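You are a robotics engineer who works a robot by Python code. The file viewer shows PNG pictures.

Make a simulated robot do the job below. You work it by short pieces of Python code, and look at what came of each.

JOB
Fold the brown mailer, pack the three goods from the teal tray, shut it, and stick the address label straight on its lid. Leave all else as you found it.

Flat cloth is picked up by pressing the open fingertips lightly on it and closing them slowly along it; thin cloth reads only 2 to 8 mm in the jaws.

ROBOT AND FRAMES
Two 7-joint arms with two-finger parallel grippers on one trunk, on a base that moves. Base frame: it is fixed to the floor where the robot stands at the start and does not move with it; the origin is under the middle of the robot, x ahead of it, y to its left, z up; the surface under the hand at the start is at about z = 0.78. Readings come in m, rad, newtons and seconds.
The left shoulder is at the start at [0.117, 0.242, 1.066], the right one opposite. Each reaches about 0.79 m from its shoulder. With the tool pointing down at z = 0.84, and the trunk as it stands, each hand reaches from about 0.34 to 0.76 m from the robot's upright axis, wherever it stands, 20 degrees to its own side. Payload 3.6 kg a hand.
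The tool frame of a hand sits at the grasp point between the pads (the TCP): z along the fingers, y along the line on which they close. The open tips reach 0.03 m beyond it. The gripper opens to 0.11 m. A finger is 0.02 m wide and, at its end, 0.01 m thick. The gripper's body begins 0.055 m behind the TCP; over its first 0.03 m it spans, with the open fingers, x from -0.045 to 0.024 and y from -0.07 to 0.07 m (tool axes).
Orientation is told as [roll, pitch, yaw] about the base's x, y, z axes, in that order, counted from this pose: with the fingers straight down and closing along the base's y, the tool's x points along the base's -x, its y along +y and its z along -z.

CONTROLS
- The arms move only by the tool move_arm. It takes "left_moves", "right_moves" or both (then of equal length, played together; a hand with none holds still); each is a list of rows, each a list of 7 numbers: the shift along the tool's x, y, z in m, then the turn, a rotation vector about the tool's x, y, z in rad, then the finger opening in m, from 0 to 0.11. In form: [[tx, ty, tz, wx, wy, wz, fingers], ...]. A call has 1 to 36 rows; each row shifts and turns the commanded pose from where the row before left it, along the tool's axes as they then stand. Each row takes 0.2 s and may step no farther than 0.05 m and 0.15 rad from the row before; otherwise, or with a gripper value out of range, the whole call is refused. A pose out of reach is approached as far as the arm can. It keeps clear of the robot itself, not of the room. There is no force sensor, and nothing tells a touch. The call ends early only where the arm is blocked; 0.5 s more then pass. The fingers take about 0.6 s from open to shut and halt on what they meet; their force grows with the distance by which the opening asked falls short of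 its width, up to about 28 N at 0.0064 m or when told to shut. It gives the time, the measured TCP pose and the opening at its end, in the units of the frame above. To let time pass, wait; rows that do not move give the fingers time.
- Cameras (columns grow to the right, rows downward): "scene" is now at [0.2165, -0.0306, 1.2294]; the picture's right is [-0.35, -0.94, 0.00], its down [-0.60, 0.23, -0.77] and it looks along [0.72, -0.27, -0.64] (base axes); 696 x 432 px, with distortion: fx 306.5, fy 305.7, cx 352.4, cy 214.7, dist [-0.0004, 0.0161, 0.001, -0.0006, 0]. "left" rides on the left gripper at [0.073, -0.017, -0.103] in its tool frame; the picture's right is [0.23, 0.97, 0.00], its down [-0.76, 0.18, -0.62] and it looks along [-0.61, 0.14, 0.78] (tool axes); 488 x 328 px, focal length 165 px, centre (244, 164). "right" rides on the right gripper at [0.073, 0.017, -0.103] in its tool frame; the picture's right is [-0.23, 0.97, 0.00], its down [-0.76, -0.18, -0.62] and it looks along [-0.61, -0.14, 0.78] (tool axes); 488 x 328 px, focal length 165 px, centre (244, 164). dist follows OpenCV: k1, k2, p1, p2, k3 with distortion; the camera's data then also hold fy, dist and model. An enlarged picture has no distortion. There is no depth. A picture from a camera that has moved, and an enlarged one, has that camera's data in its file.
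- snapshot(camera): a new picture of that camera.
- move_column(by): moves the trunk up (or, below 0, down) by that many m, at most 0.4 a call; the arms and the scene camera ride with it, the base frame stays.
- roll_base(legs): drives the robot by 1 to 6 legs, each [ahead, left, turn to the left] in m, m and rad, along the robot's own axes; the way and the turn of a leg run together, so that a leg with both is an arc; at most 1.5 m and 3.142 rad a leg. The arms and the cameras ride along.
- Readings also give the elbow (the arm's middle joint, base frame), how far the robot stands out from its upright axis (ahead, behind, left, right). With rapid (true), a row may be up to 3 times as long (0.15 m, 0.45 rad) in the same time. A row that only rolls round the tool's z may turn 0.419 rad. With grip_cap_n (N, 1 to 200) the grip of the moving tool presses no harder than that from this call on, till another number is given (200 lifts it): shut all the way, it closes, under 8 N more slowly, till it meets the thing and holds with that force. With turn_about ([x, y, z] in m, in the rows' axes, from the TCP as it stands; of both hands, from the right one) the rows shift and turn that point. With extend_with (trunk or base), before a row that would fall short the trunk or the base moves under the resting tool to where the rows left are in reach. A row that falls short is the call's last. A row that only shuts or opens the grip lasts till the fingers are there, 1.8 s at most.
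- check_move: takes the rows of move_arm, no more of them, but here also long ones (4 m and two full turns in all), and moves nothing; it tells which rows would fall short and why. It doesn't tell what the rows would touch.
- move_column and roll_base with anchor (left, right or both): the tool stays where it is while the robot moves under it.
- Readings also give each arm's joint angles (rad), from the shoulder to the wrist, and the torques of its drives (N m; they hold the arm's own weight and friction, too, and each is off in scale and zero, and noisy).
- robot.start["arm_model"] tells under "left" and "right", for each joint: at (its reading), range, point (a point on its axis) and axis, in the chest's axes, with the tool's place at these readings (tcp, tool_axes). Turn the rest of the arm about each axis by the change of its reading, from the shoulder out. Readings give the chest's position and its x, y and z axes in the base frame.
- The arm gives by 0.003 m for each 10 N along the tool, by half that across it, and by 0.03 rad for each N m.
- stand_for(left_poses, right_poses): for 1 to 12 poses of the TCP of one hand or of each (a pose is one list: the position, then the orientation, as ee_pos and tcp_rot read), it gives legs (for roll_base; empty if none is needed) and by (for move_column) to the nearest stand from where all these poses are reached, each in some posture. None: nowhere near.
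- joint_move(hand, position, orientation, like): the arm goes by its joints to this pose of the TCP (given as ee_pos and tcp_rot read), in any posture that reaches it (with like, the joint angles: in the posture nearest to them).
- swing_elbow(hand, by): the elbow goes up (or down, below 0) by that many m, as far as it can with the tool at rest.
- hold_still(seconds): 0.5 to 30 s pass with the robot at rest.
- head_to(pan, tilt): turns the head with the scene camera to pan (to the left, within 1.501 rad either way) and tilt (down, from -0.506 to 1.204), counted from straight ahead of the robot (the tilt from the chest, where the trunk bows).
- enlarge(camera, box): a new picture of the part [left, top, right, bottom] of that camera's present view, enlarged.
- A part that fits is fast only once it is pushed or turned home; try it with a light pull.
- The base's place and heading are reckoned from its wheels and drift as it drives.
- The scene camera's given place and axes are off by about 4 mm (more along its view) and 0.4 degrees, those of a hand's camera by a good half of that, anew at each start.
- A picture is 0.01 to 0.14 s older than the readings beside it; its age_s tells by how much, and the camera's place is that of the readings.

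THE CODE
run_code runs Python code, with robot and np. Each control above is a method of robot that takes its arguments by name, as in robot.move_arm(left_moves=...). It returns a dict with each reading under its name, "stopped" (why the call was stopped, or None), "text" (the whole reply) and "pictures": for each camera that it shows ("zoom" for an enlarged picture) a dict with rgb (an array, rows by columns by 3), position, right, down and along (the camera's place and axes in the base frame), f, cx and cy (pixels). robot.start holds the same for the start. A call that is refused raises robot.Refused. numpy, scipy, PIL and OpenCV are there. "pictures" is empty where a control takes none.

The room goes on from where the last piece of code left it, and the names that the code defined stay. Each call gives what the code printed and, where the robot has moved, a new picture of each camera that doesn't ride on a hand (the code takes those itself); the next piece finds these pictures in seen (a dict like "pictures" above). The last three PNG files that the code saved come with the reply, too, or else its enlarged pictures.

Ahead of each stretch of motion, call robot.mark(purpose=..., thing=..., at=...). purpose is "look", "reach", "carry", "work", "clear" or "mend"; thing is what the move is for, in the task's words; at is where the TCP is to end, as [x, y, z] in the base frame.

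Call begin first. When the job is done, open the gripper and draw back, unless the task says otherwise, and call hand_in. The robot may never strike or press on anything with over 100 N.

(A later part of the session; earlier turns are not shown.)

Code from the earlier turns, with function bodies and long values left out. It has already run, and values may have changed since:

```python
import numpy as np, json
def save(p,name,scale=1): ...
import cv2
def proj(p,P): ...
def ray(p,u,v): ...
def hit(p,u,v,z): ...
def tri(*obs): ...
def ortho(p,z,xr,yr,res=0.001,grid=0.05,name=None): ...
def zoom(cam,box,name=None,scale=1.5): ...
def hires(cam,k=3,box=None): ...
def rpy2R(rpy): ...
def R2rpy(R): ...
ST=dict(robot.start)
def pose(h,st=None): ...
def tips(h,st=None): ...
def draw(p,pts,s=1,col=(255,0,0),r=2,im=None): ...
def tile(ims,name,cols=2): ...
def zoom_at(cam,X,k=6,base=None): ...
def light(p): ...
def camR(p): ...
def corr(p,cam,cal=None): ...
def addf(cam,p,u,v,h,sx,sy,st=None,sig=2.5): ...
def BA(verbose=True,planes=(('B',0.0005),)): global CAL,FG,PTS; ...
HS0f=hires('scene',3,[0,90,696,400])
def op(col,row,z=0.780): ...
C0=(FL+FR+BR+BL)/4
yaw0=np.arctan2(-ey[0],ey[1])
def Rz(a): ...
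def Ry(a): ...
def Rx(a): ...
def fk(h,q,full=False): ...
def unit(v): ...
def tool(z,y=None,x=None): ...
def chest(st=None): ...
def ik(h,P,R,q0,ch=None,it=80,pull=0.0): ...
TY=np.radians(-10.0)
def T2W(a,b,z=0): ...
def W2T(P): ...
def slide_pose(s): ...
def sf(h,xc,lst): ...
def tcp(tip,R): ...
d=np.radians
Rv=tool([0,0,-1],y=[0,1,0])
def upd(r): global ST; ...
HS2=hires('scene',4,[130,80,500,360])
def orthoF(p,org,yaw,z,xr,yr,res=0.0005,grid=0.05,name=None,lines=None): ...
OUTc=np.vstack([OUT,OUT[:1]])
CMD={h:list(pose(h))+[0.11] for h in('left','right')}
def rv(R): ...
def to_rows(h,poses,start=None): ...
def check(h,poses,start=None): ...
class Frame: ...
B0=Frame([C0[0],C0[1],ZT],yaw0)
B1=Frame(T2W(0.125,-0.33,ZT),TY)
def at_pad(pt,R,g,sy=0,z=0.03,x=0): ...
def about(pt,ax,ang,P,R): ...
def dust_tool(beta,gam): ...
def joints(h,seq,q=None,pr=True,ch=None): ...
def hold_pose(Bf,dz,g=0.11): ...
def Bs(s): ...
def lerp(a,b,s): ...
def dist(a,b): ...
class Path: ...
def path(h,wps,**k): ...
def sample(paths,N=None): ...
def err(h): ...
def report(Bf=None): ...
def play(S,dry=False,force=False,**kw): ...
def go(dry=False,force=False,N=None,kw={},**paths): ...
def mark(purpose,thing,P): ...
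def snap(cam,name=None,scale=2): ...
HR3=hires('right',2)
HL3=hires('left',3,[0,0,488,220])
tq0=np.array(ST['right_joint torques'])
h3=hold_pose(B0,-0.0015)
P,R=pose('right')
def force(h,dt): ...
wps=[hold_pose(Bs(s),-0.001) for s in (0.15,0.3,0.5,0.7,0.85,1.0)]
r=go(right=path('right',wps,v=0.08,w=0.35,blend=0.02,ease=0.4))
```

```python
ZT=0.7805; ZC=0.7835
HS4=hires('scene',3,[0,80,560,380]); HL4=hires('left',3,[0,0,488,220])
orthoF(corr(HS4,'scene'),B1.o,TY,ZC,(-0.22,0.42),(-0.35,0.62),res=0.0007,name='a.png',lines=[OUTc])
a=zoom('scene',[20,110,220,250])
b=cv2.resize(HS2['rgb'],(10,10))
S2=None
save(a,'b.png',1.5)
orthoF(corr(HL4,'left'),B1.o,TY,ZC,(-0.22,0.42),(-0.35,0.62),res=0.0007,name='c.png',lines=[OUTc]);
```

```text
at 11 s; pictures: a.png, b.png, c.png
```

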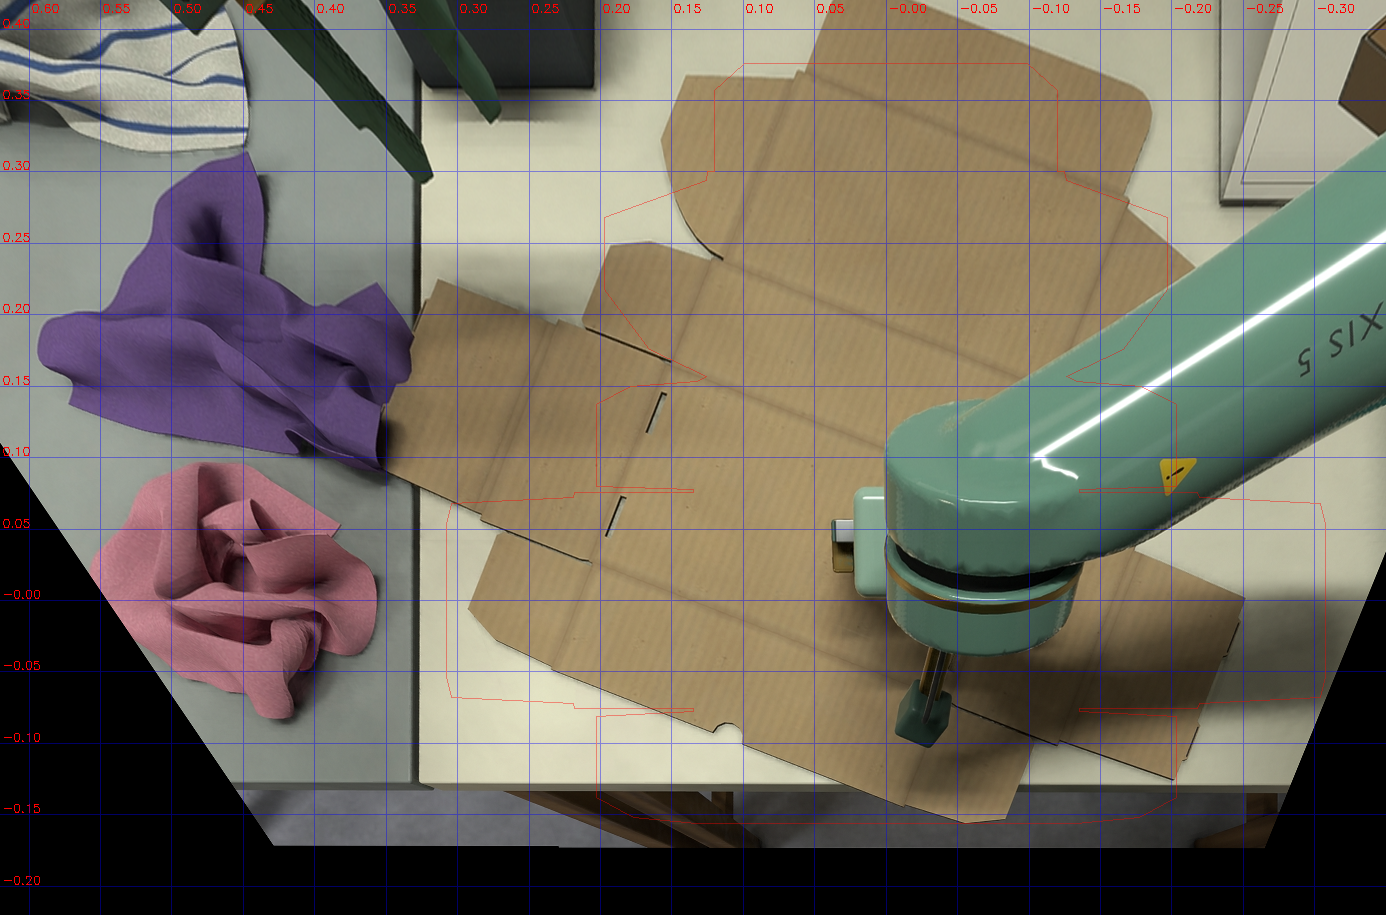

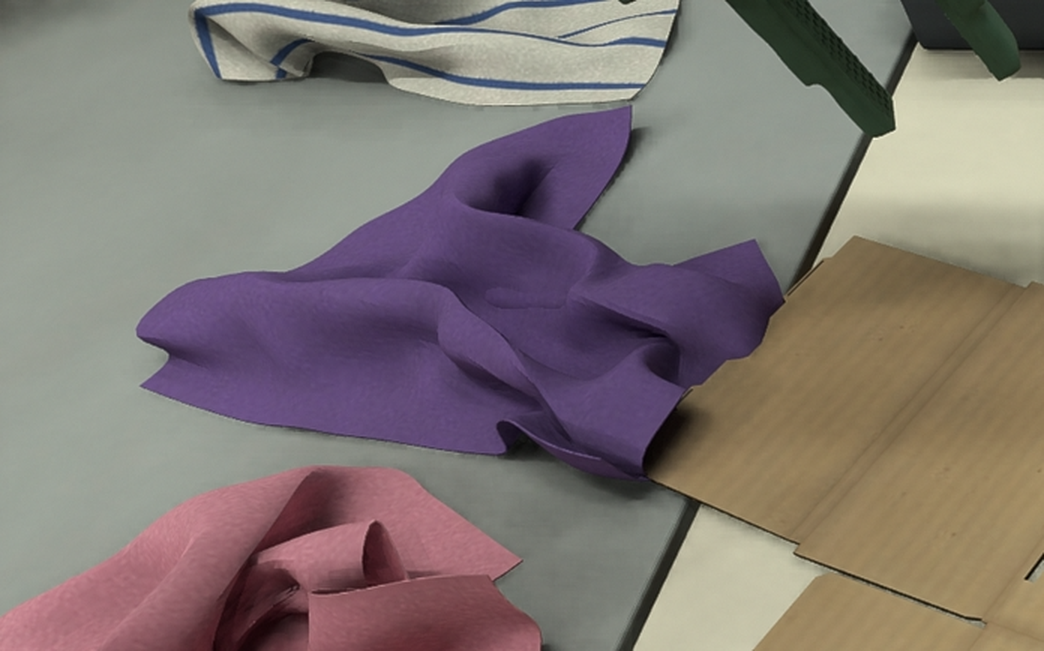

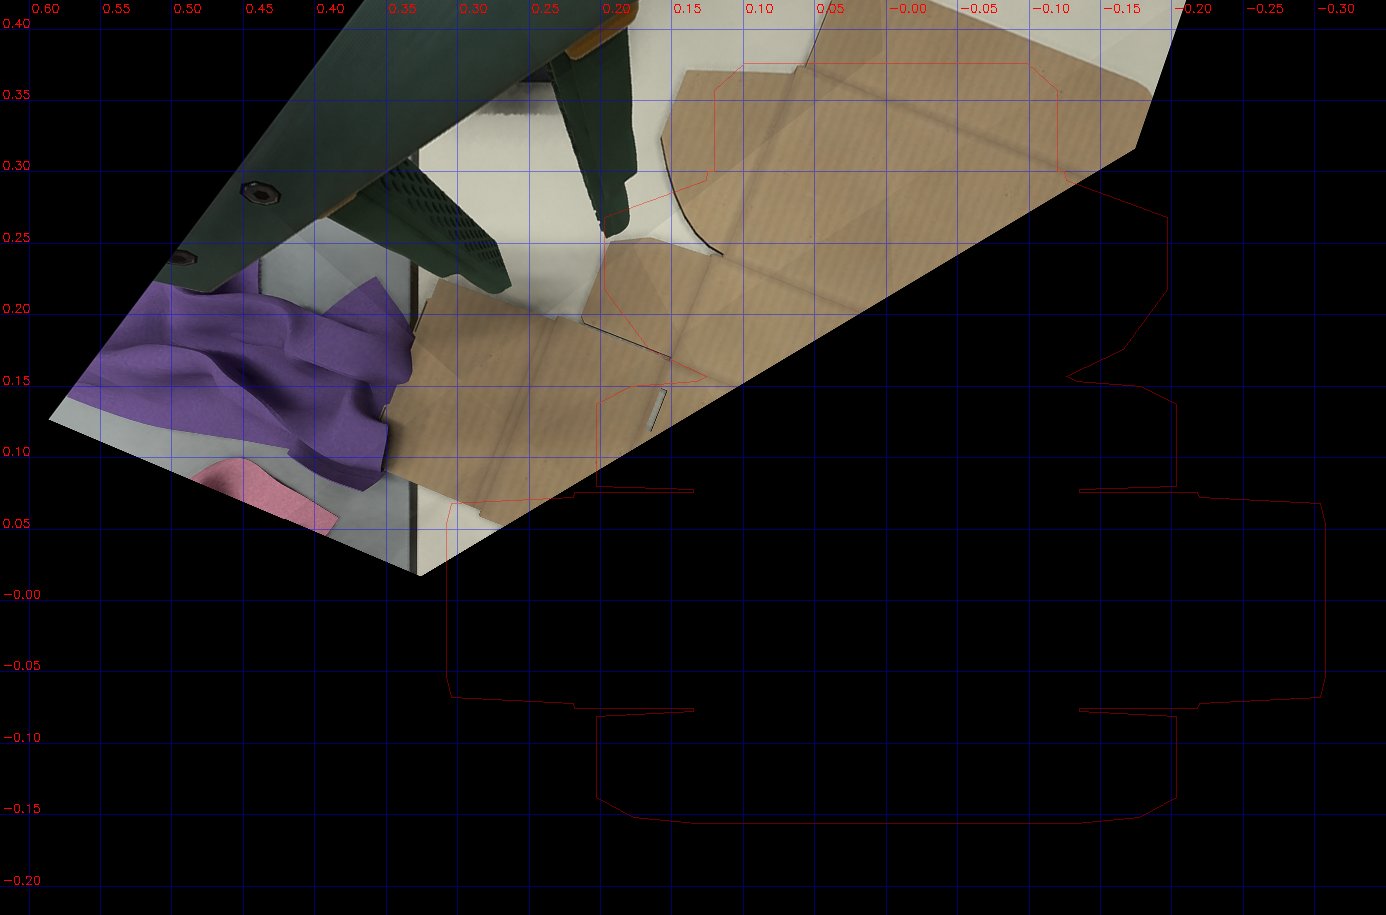

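```python
print(tq0,ST['right_joint torques'])
pc,Rc=chest()
def wrist_moment(h,q,tq):
    p,T,pts,axs=fk(h,q,True); return Rc@np.linalg.solve(axs[4:],np.array(tq)[4:]),Rc@T
M0,T0=wrist_moment('right',[1.93,-0.12,-1.9,1.54,-2.5,1.85,-1.53],tq0)
M1,T1=wrist_moment('right',[1.91,-0.12,-1.92,1.54,-2.52,1.83,-1.52],tq0+np.array([-4.65,-1.,-2.12,0.72,0.61,0.18,0.07]))
M2,T2=wrist_moment('right',ST['right_joint angles'],ST['right_joint torques'])
print(T0.T@M0,T1.T@M1,T2.T@M2)
p=zoom('right',[130,70,370,200],'a.png',2)
print(r['text'])
```

```text
[15.75  1.22  7.04 -0.48 -0.31 -0.12 -0.03] [10.3, -0.32, 3.42, 2.54, 0.76, 0.26, 0.08]
[-0.13299609 -0.28519841 -0.02998711] [0.06265754 0.32287497 0.03998524] [0.26548834 0.7213968  0.07997838]
time_s: 11.3
left_ee_pos: [0.791, -0.0841, 0.9122]
left_tcp_rot: [-0.267, -0.004, 0.172]
left_gripper_width: 0.04
left_joint angles: [1.948, 0.714, -1.644, 1.319, 2.29, -1.635, 1.422]
left_joint torques: [17.29, -0.38, 6.94, -0.96, 0.13, 0.23, 0.02]
left_elbow: [0.5559, 0.1435, 1.0901]
right_ee_pos: [0.5656, -0.3275, 0.8135]
right_tcp_rot: [0.003, -0.527, -0.177]
right_gripper_width: 0.1097
right_joint angles: [2.002, 0.257, -2.03, 2.168, -2.674, 1.623, -1.555]
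right_joint torques: [10.3, -0.32, 3.42, 2.54, 0.76, 0.26, 0.08]
right_elbow: [0.4824, -0.5755, 1.104]
right joints allow a turn about the tool's z of: [4.712, -2.269]
trunk travel left (down, up): [-0.184, 0.579]
robot x, y, heading: [0.1161, -0.2094, -0.167]
stands out: [0.684, 0.311, 0.491, 0.367]
chest position: [0.214, -0.2261, 1.0716]
chest axes: [[0.9486, -0.1647, -0.2703], [0.171, 0.9853, -0.0002], [0.2664, -0.046, 0.9628]]
head pan, tilt: [-0.002, 0.918]
at 11 s; pictures: a.png
```

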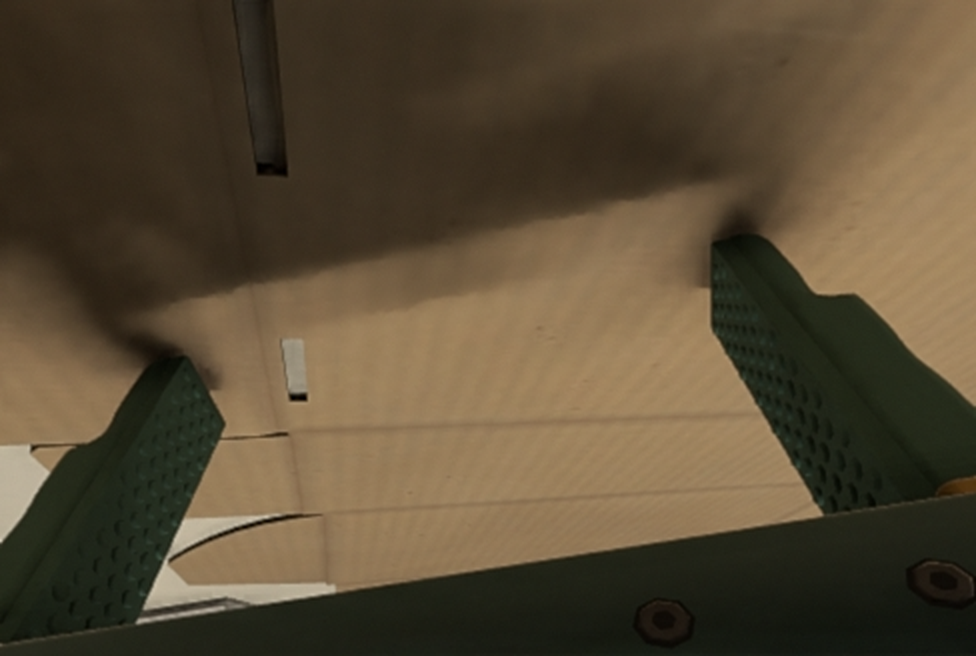

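```python
def fit2d(model,obs):
    m=np.array(model,float);o=np.array(obs,float); mc,oc=m.mean(0),o.mean(0); A=(m-mc).T@(o-oc)
    a=np.arctan2(A[0,1]-A[1,0],A[0,0]+A[1,1]); t=oc-Rz(a)[:2,:2]@mc
    return t,a,np.round((m@Rz(a)[:2,:2].T+t-o)*1000,1)
px=lambda c,r:(0.42-r*0.0007,0.62-c*0.0007)
t_,a_,res_=fit2d([(-0.076,0.1345),(0.076,0.1345),(-0.076,-0.1345),(0.3,0.12),(0.3,-0.12)],[px(591,562),px(671,362),px(953,705),px(805,72),px(1124,195)])
print(t_,np.degrees(a_),res_)
B1=Frame(T2W(0.125,-0.33,ZT),TY)
def Bs2(s):
    sb=1-(1-s)**1.6
    return Frame(B1.p([t_[0]*(1-s**1.2),t_[1]*(1-sb),0]),TY+a_*(1-s**1.2))
def hp(Bf,dz): return hold_pose(Bf,dz-0.002)   # dz: true height of the tips over the card
up=lambda p,dz:(p[0]+[0,0,dz],p[1],p[2])
wps=[up(CMD['right'],0.012),hp(Bs2(0),0.010),hp(Bs2(0),-0.006)]
mark('mend','brown mailer',wps[-1][0])
r=go(right=path('right',wps,v=[0.1,0.15,0.06],blend=0.008))
M2,T2=wrist_moment('right',ST['right_joint angles'],ST['right_joint torques']); print(T2.T@M2)
wps=[hp(Bs2(s),-0.0065) for s in (0.15,0.3,0.45)]
mark('carry','brown mailer',hp(B1,0)[0])
r=go(right=path('right',wps,v=0.06,w=0.3,blend=0.02,ease=0.3))
M2,T2=wrist_moment('right',ST['right_joint angles'],ST['right_joint torques']); print(T2.T@M2)
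Bq=Bs2(0.45)
H=hires('scene',2,[0,80,560,380])
orthoF(corr(H,'scene'),Bq.o,Bq.yaw,ZC,(-0.22,0.42),(-0.35,0.62),res=0.0007,name='a.png',lines=[OUTc]);
```

```text
[0.04711432 0.05257092] -21.15316677424537 [[-1.8 -0.9]
 [-0.1  0.3]
 [ 1.2  1.7]
 [ 0.6 -0.3]
 [ 0.1 -0.8]]
6 rows, t= 13.0
left tcp [193.6 237.3 130.8] err mm [-0.3 -1.8  0.1] mrad [-1. -7. -3.] g 0.04 q [ 1.95  0.71 -1.64  1.32  2.29 -1.63  1.42] elb [-0.08  0.42  0.31]
right tcp [44.4 10.3 33.5] err mm [-1.  -0.1  7.5] mrad [-1. -3. -5.] g 0.1096 q [ 1.95  0.02 -1.95  1.82 -2.56  1.81 -1.45] elb [-0.02 -0.22  0.31]
[-1.08124838  1.24055112  0.00993167]
5 rows, t= 14.4
left tcp [192.1 238.3 131.6] err mm [-1.8 -0.9  0.9] mrad [-4. -6. -3.] g 0.04 q [ 1.95  0.71 -1.64  1.32  2.29 -1.64  1.42] elb [-0.08  0.42  0.31]
right tcp [ 32.7 -19.9  32.4] err mm [-0.7  1.9  6.9] mrad [ 1. -8. -6.] g 0.1096 q [ 1.98  0.14 -1.99  1.99 -2.61  1.74 -1.47] elb [-0.02 -0.26  0.32]
[1.05937697 0.44835019 0.00999255]
at 14 s; pictures: scene, a.png
```

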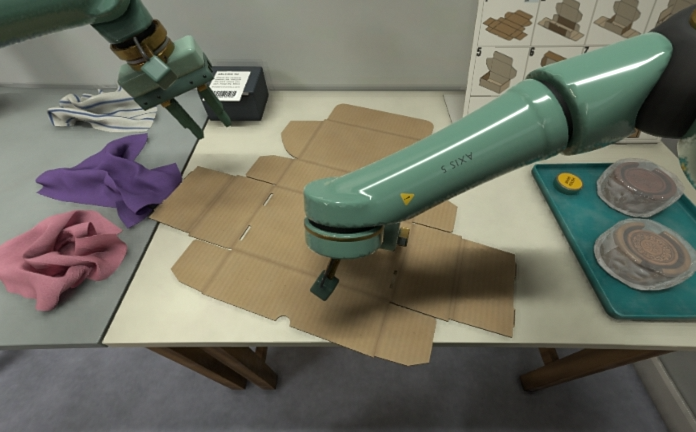

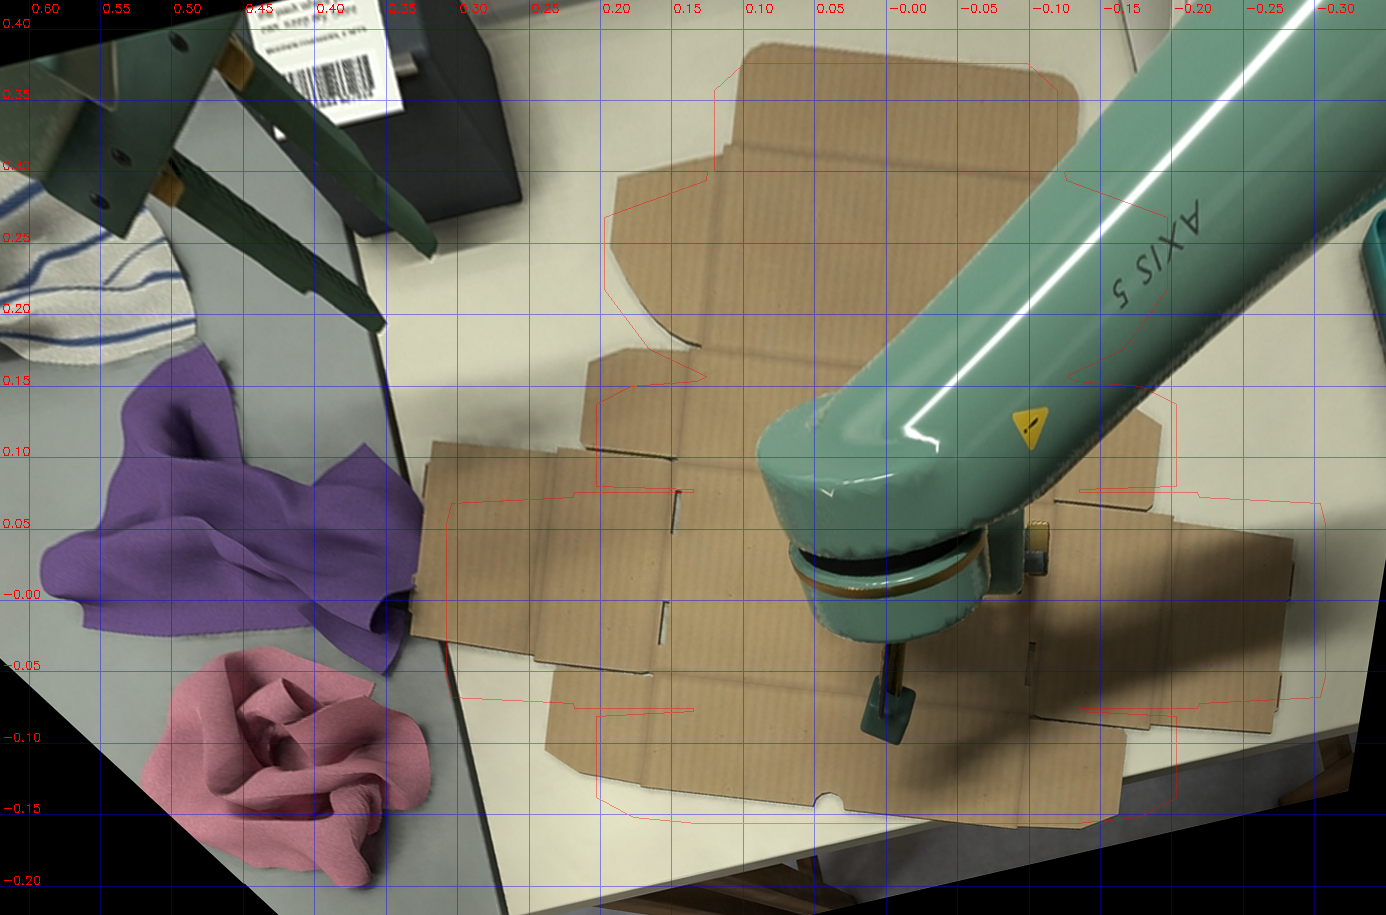

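```python
a=zoom('scene',[95,145,211,240],'a.png',1.7)
Lc=corr(snap('left'),'left'); X=B1.p([0.12,0.34,0.0]); print(proj(Lc,X))
b=zoom_at('left',X,3.5); save(b,'b.png',2.4)
orthoF(corr(HS0f,'scene'),B1.o,TY,ZC,(-0.12,0.40),(0.2,0.65),res=0.0007,name='t1.png')
i1=orthoF(corr(HS0f,'scene'),B1.o,TY,ZC+0.01,(-0.12,0.40),(0.2,0.65),res=0.0007)
i2=orthoF(corr(H,'scene'),B1.o,TY,ZC+0.01,(-0.12,0.40),(0.2,0.65),res=0.0007)
tile([i1,i2],'c.png')
save(a,'a.png',1.7);save(b,'b.png',2.4);tile([i1,i2],'c.png')
```

```text
[372.81392498 109.17609834]
at 14 s; pictures: a.png, b.png, c.png
```

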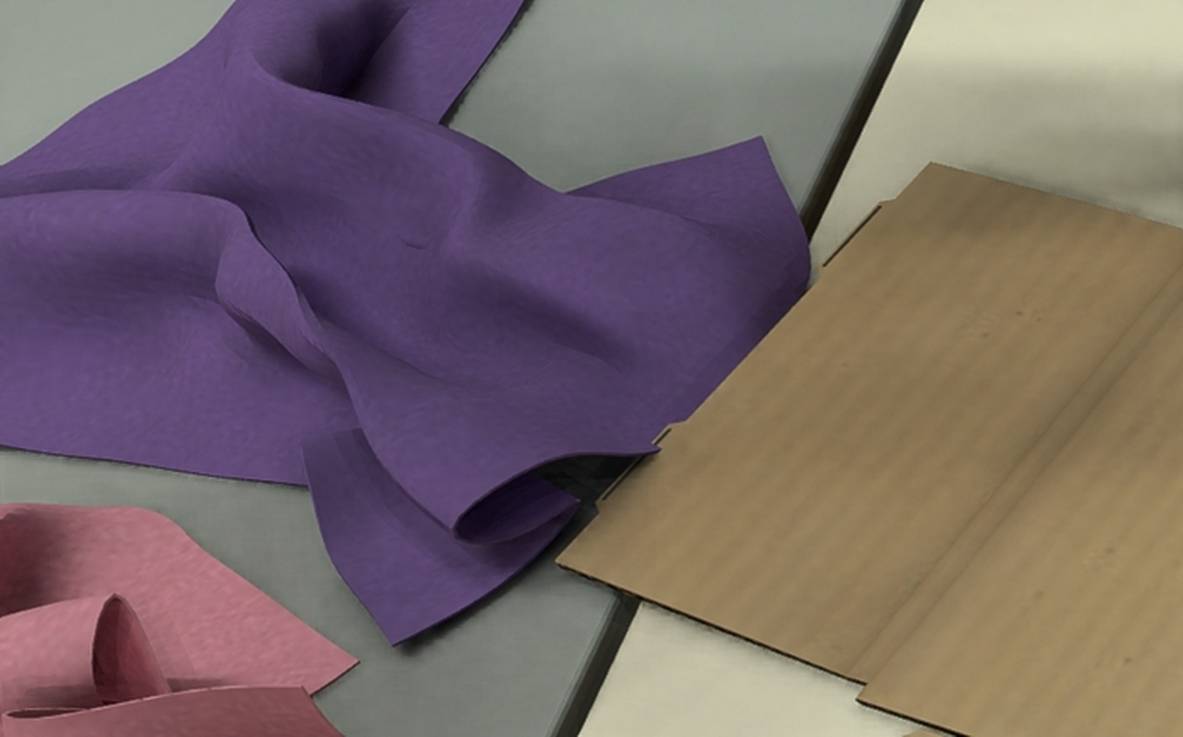

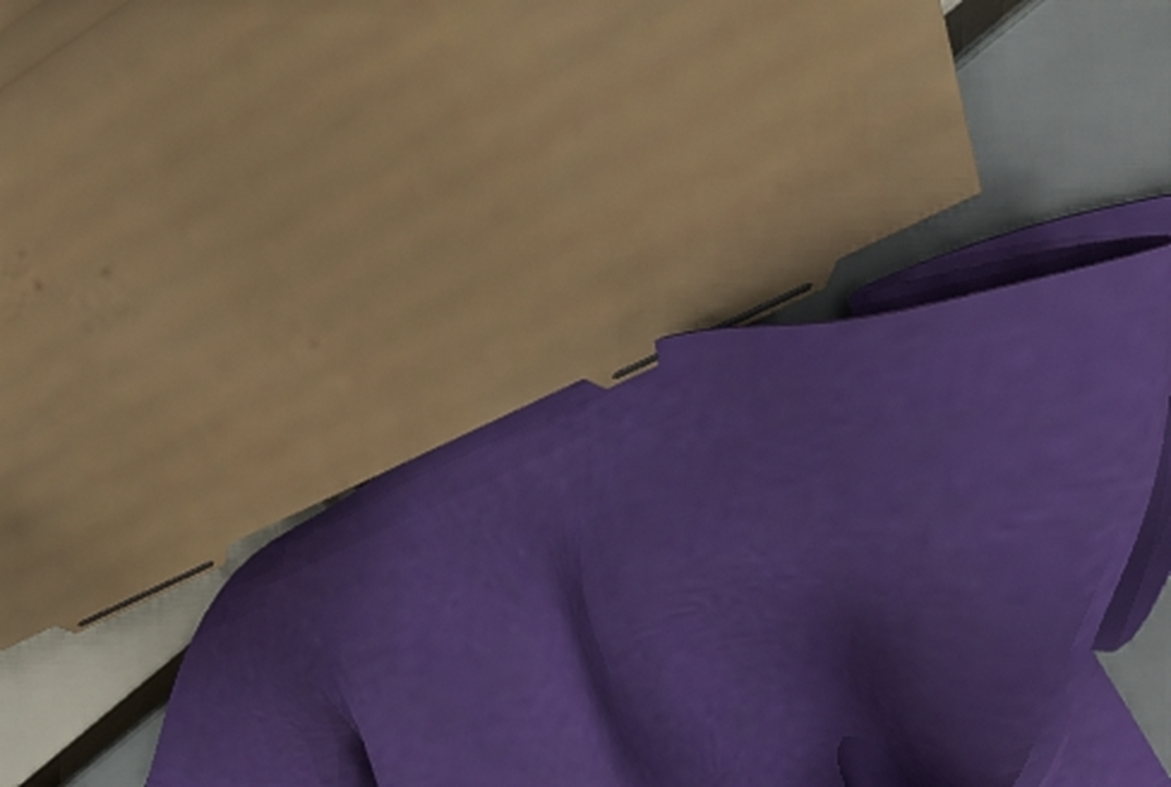

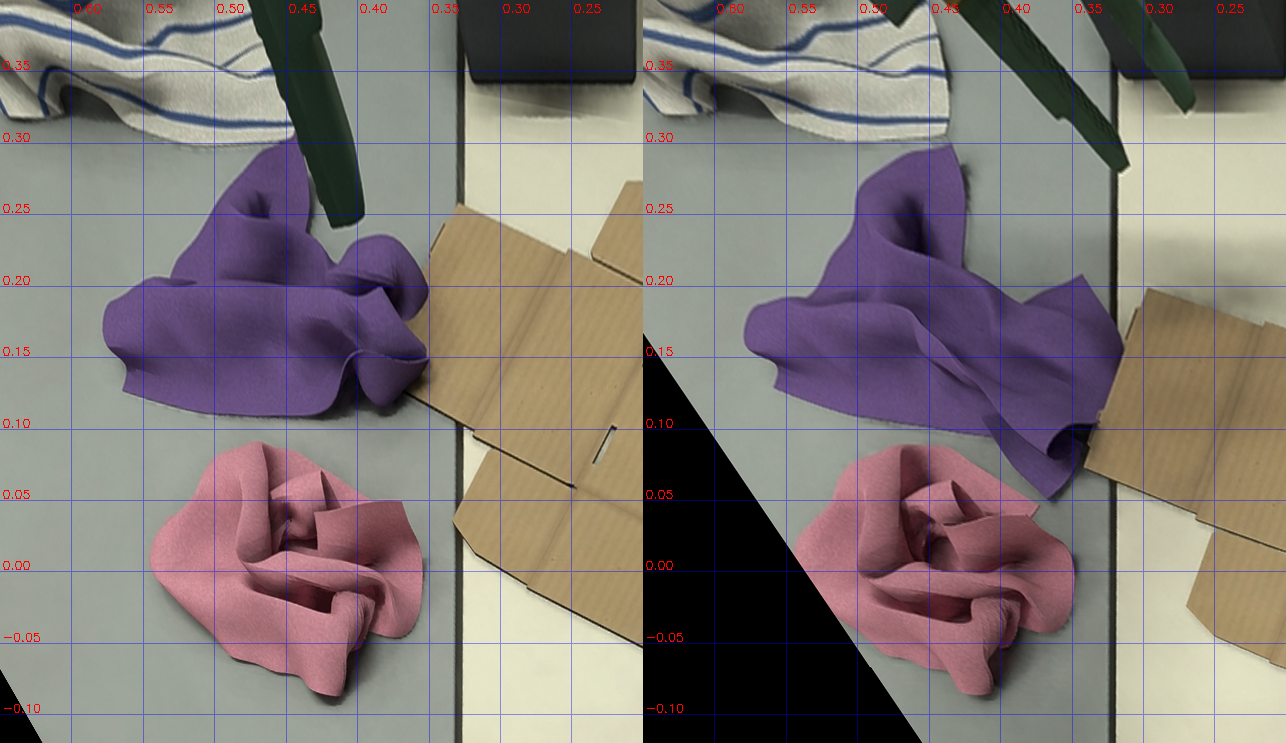

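```python
t_,a_,res_=fit2d([(-0.076,0.1345),(0.076,0.1345),(-0.076,-0.1345),(0.076,-0.1345),(0.3,0.12)],[px(652,674),px(677,459),px(1030,716),px(1055,501),px(733,146)])
B2=Frame(Bq.p([t_[0],t_[1],0]),Bq.yaw+a_); B2.o[2]=ZT
print(B1.inv(B2.o),np.degrees(B2.yaw-TY),res_)
Rp=dust_tool(d(6),0); gp=0.07
def cpose(Bf,dx,dy,dz): return Bf.pose(at_pad([0.0755+0.010+dx,0.203+dy,0.001+dz],Rp,gp,1),Rp,gp)
l1=cpose(B2,0.008,0.008,0.04); l2=cpose(B2,0.008,0.008,0.012)
rh=hp(B1,0.012); rh=(rh[0]+B1.R@[0,-0.01,0],rh[1],rh[2])
mark('mend','brown mailer',l2[0])
r=go(left=path('left',[l1,l2],v=[0.15,0.07],blend=0.02),right=path('right',[up(CMD['right'],0.02),rh],v=0.08,blend=0.01))
H=hires('left',3,[100,0,488,220])
orthoF(corr(H,'left'),B2.o,B2.yaw,ZC,(-0.02,0.30),(0.05,0.40),res=0.0003,grid=0.02,name='a.png',lines=[OUTc]);
snap('left','b.png')
```

```text
[0.04210656 0.04009728 0.        ] -19.508433579180593 [[-0.3  0.9]
 [ 0.2  1.3]
 [-1.2 -1.7]
 [-0.7 -1.4]
 [ 2.   0.9]]
9 rows, t= 16.6
left tcp [188.9 177.8  48.1] err mm [-1.2 -0.1  1.6] mrad [-2. -0.  3.] g 0.0698 q [ 1.77  0.48 -1.61  1.18  2.17 -1.73  0.88] elb [-0.04  0.36  0.27]
right tcp [ 12.6 -50.2  44.7] err mm [-1.1 -0.2  0.7] mrad [-1. -2. -1.] g 0.1099 q [ 2.04  0.3  -2.02  2.21 -2.65  1.62 -1.57] elb [-0.03 -0.31  0.33]
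at 17 s; pictures: scene, a.png, b.png
```

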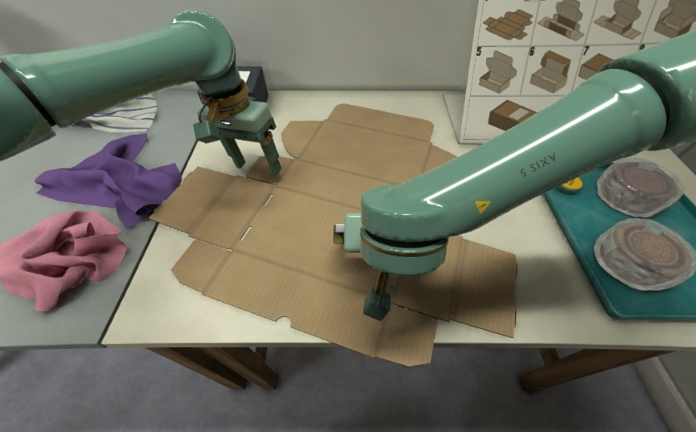

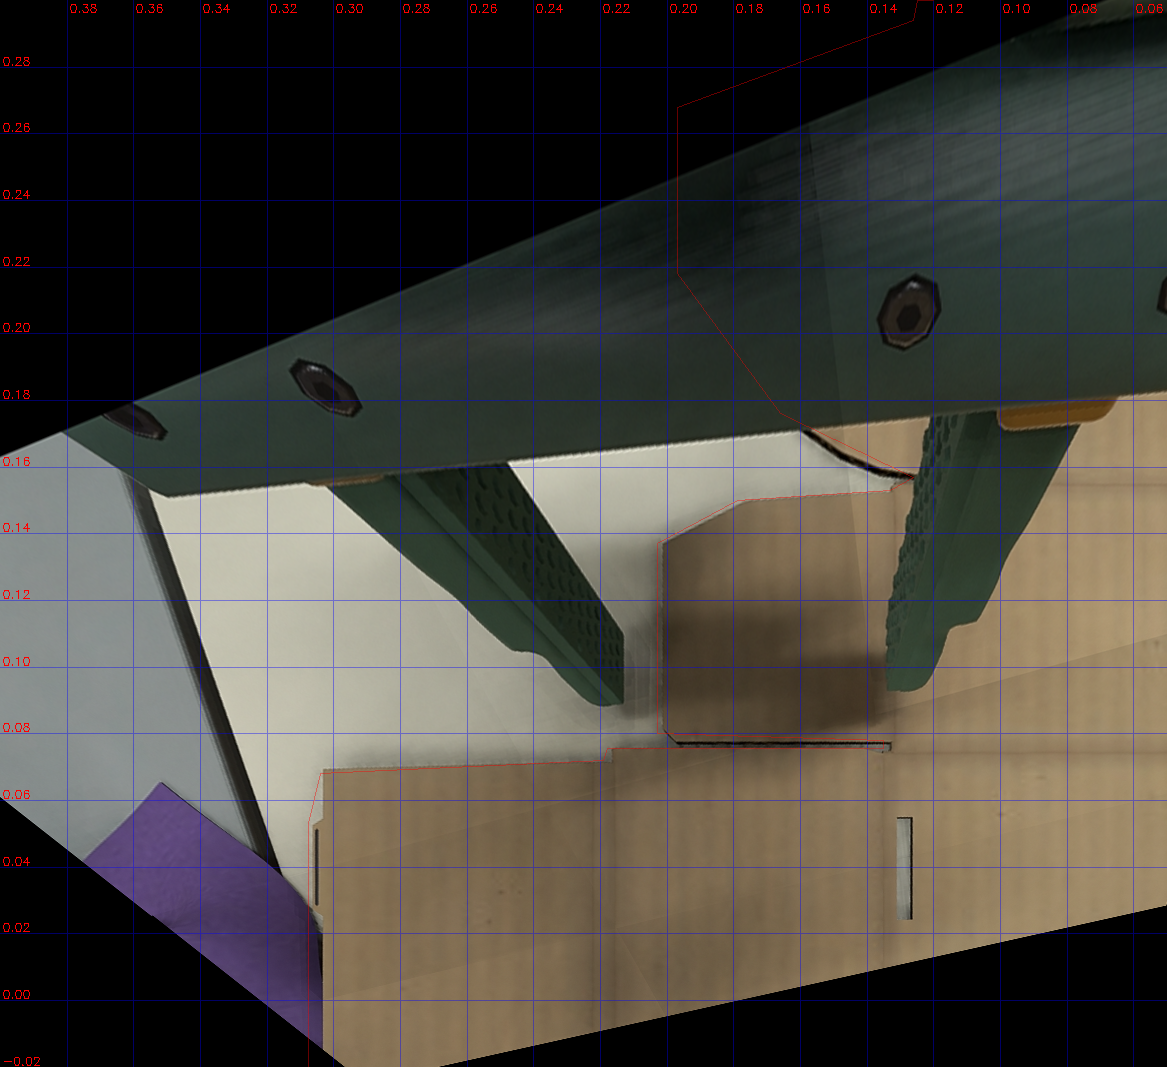

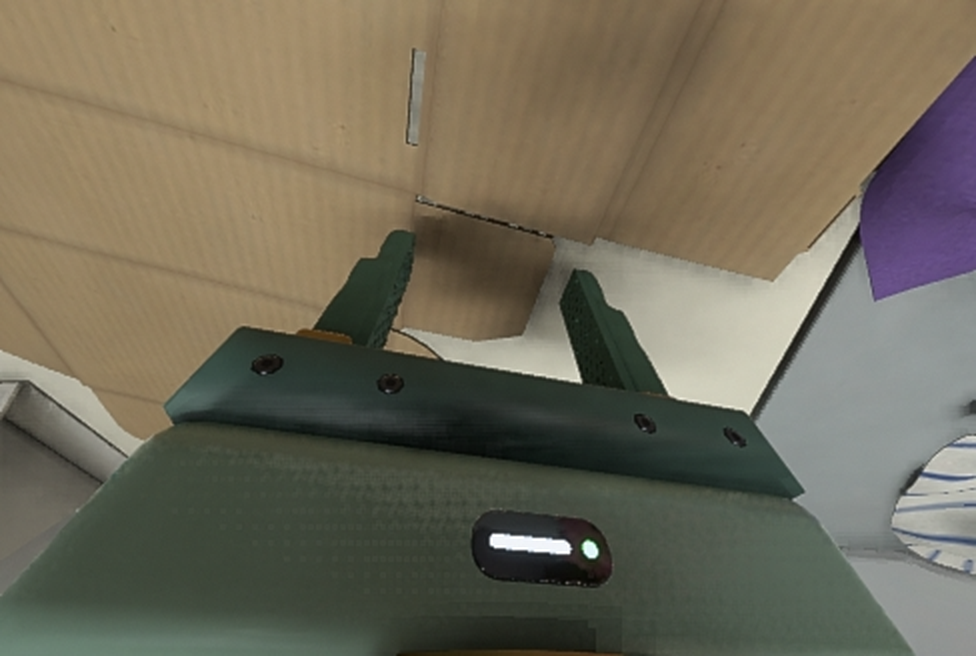

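```python
tq0=np.array(ST['left_joint torques'])
wps=[cpose(B2,0.005,0.005,-0.002),cpose(B2,0.001,0.0,-0.002),cpose(B2,-0.003,-0.032,-0.002)]
mark('mend','brown mailer',wps[-1][0])
r=go(left=path('left',wps,v=[0.05,0.04,0.06],blend=0.002))
P,R=pose('left'); print('pad z',(P+R@[0,0.035,0.03])[2]-ZT,'back z',(P+R@[0,0.045,0.03])[2]-ZT, np.array(ST['left_joint torques'])-tq0)
H=hires('scene',2,[0,80,560,380])
orthoF(corr(H,'scene'),B1.o,TY,ZC,(-0.22,0.42),(-0.35,0.62),res=0.0007,name='a.png',lines=[OUTc]);
snap('left','b.png')
```

```text
7 rows, t= 18.3
left tcp [165.1 143.8  34.1] err mm [-1.2 -0.1  1.6] mrad [ 3. -4.  2.] g 0.0703 q [ 1.76  0.46 -1.63  1.3   2.12 -1.68  1.  ] elb [-0.04  0.35  0.26]
right tcp [ 12.7 -49.9  44.7] err mm [-1.   0.1  0.7] mrad [-1. -2. -2.] g 0.1099 q [ 2.04  0.3  -2.02  2.21 -2.65  1.62 -1.57] elb [-0.03 -0.31  0.33]
pad z 0.0007558555082332052 back z -0.00024247416573475178 [-1.63 -1.58  0.31  0.22  0.48  0.36 -0.07]
at 18 s; pictures: scene, a.png, b.png
```

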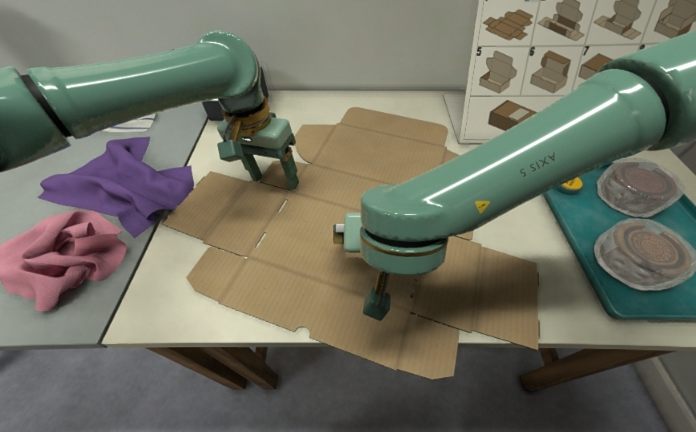

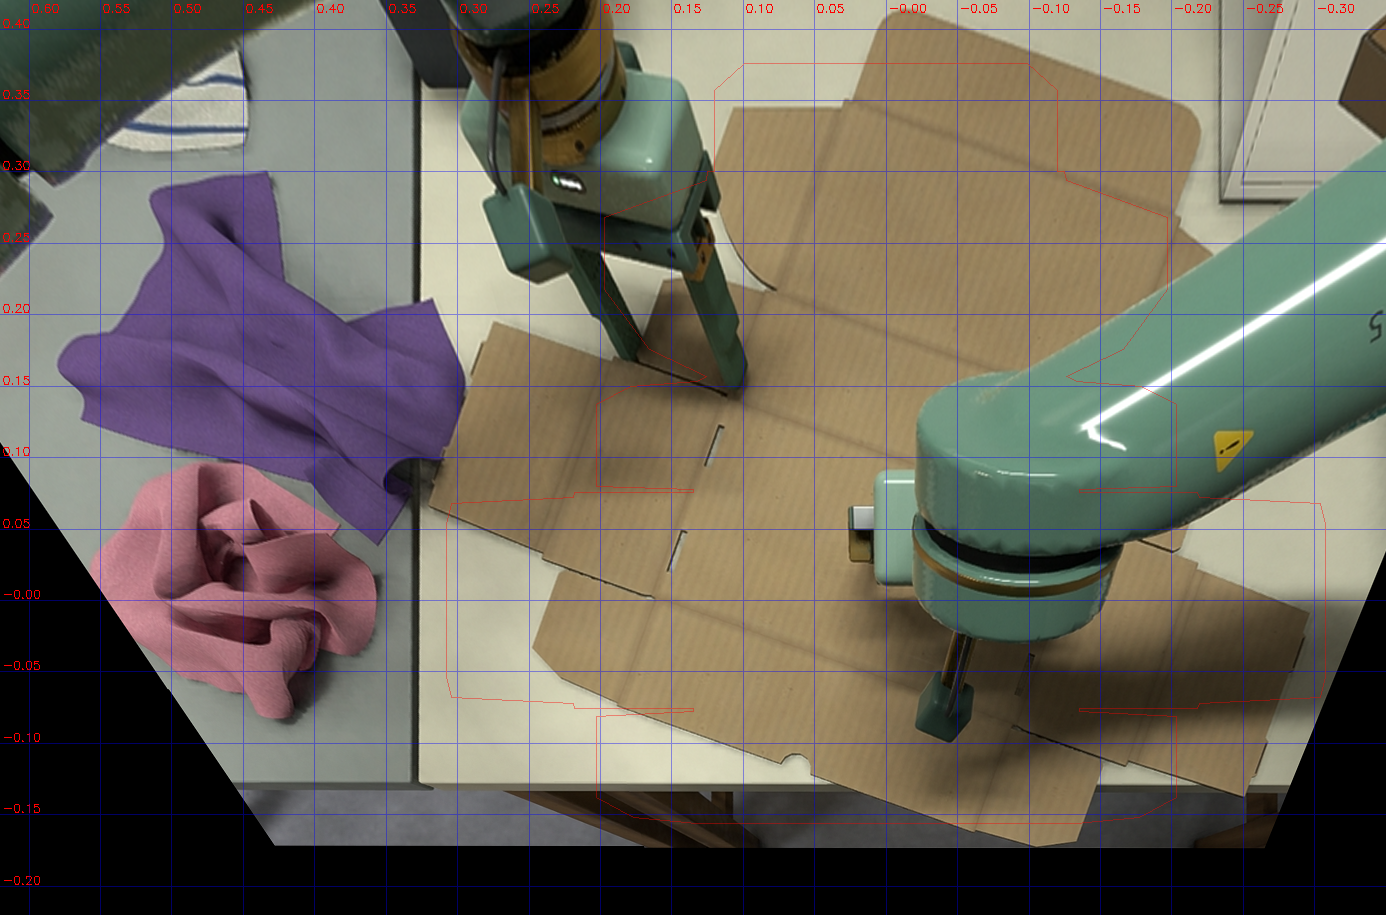

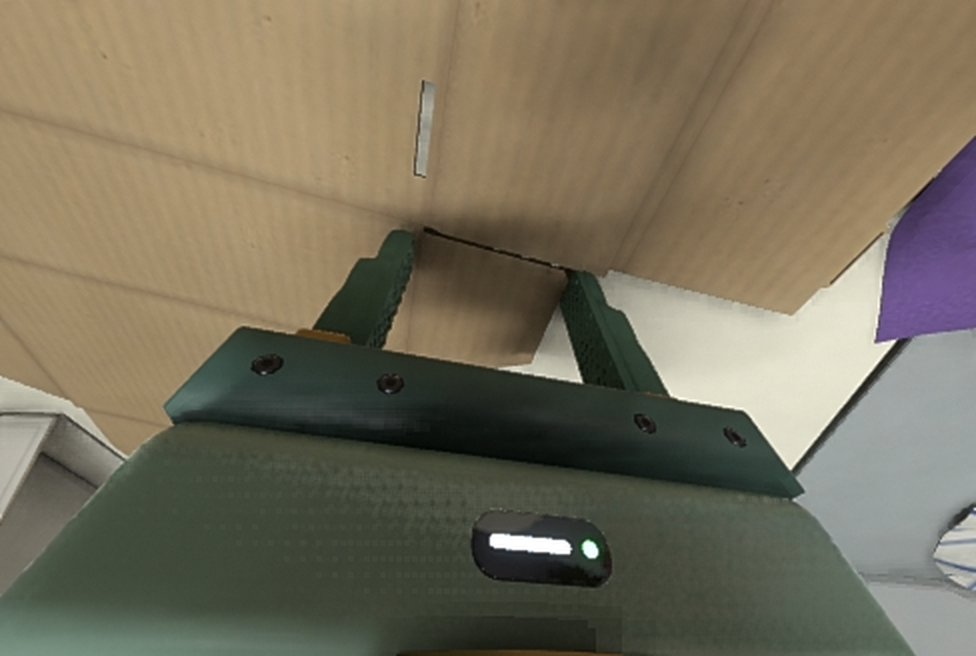

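```python
a=zoom('scene',[100,155,216,240],'a.png',1.8); CA=a
X=B1.p([0.11,0.33,0.01]); b=zoom_at('left',X,3); save(b,'b.png',2.4); CB=b
c=zoom_at('right',X,4); save(c,'c.png',2.4); CC=c
```

```text
at 18 s; pictures: a.png, b.png, c.png
```

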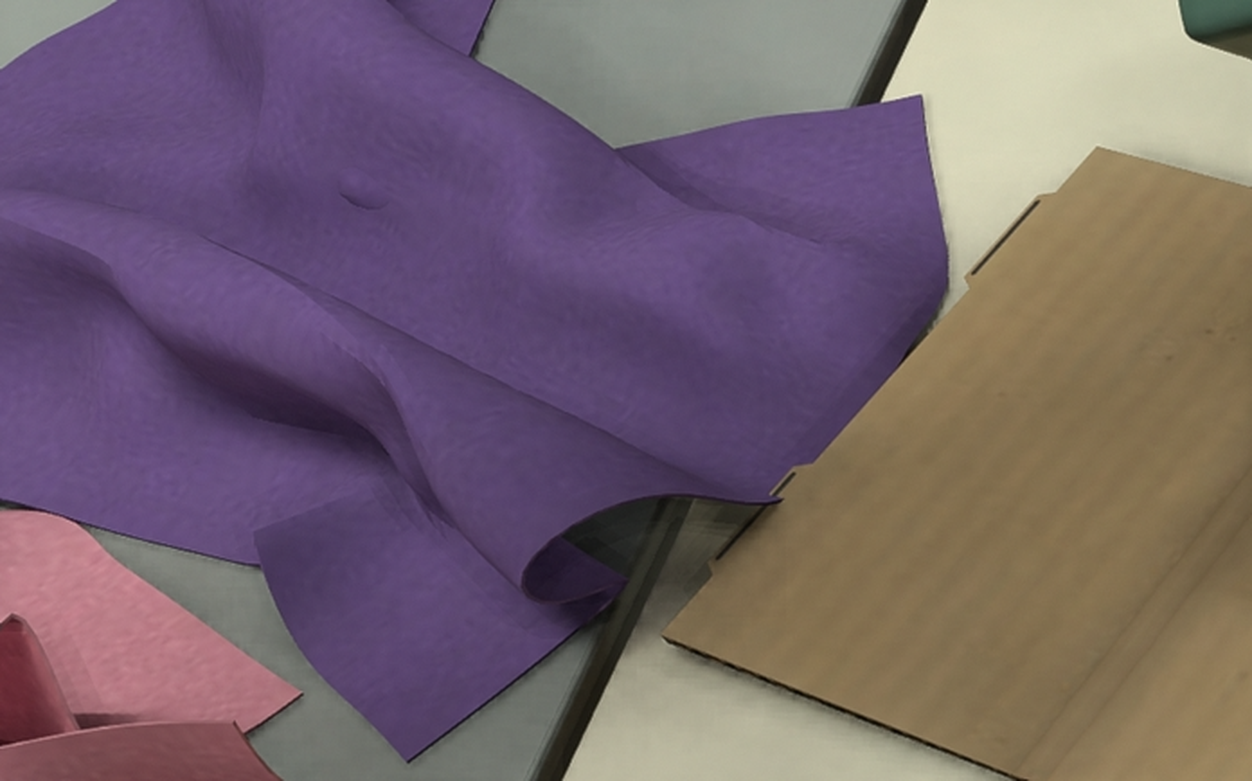

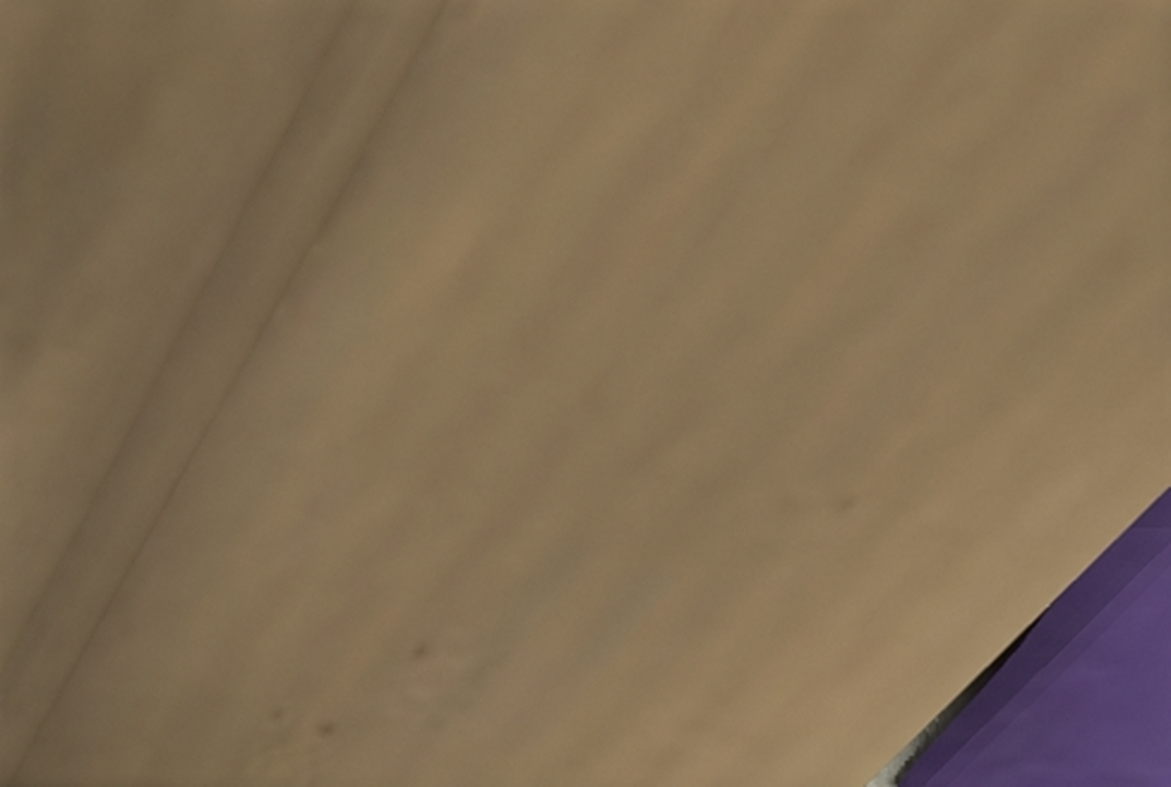

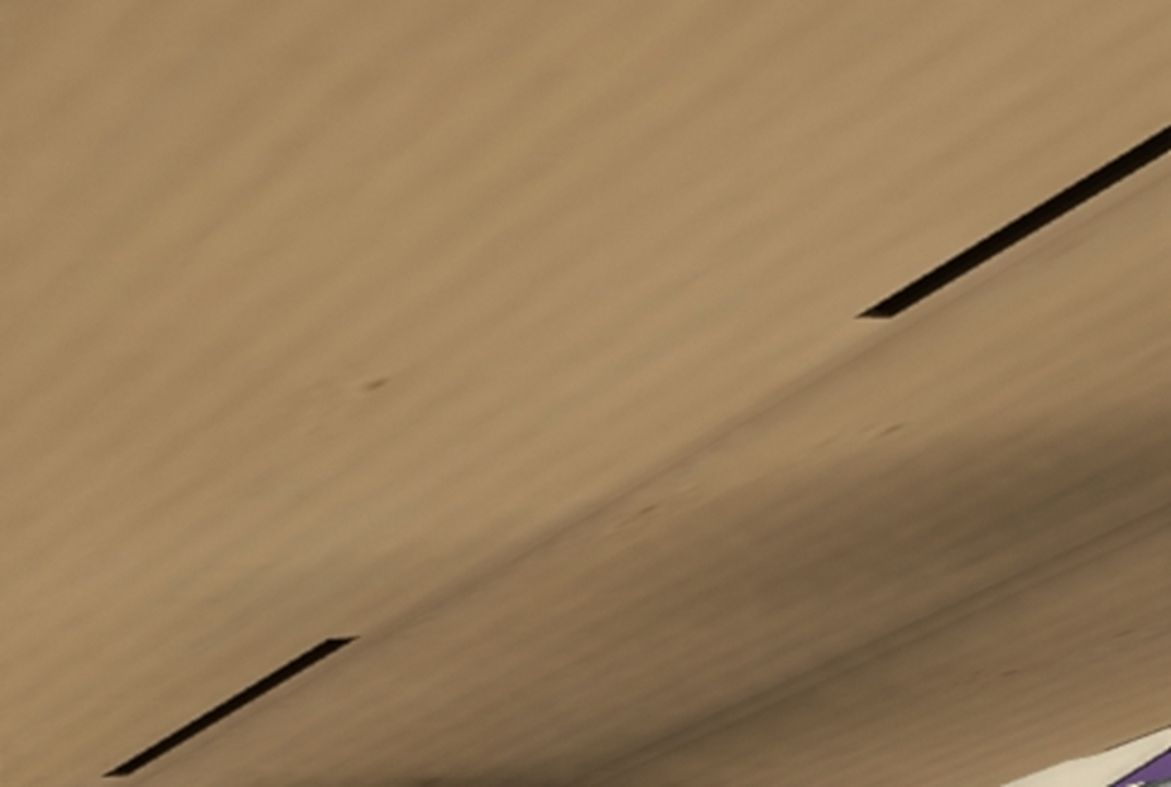

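```python
Rc_=Rz(d(-19.5))@Rv
def cl(x,y,z,g): return B1.pose(at_pad([x,y,z],Rc_,g),Rc_,g)
wl=[up(CMD['left'],0.045),cl(0.125,0.345,0.05,0.05),cl(0.125,0.345,0.0005,0.05)]
rh2=up(CMD['right'],-0.012-0.0035)
mark('mend','purple cloth',wl[-1][0])
r=go(left=path('left',wl,v=[0.15,0.22,0.08],blend=0.03),right=path('right',[rh2],v=0.04))
S={'left':[cl(0.125,0.345,0.0005,g) for g in (0.04,0.03,0.02,0.01,0.0,0.0)]}
r=play(S)
r=go(left=path('left',[cl(0.125+0.02,0.345+0.035,0.008,0.0)],v=0.06))
a=zoom('scene',[60,120,260,260],'a.png',1.8); snap('left','b.png')
```

```text
10 rows, t= 20.7
left tcp [123.  344.3  30.6] err mm [-2.  -0.7  0.1] mrad [-3. -1. -2.] g 0.05 q [ 1.72  0.95 -1.6   1.54  2.04 -1.73  0.78] elb [-0.13  0.48  0.26]
right tcp [ 12.8 -51.5  32.7] err mm [-0.8 -1.5  4.2] mrad [-1. -5. -1.] g 0.1098 q [ 2.    0.29 -2.04  2.2  -2.7   1.62 -1.56] elb [-0.03 -0.31  0.32]
6 rows, t= 28.5
left tcp [123.4 344.3  30.9] err mm [-1.6 -0.7  0.4] mrad [ 0. -2. -0.] g 0.002 q [ 1.72  0.95 -1.6   1.53  2.04 -1.73  0.77] elb [-0.13  0.48  0.26]
right tcp [ 12.8 -51.5  32.7] err mm [-0.8 -1.5  4.2] mrad [-1. -6. -1.] g 0.1098 q [ 2.    0.29 -2.04  2.2  -2.7   1.62 -1.56] elb [-0.03 -0.31  0.32]
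5 rows, t= 29.7
left tcp [144.6 380.6  38.7] err mm [-0.4  0.6  0.7] mrad [-3.  0. -1.] g 0.002 q [ 1.75  0.94 -1.61  1.38  2.08 -1.74  0.63] elb [-0.13  0.48  0.27]
right tcp [ 12.8 -51.5  32.7] err mm [-0.8 -1.5  4.2] mrad [-1. -6. -1.] g 0.1098 q [ 2.    0.29 -2.04  2.2  -2.7   1.63 -1.56] elb [-0.03 -0.31  0.32]
at 30 s; pictures: scene, a.png, b.png
```

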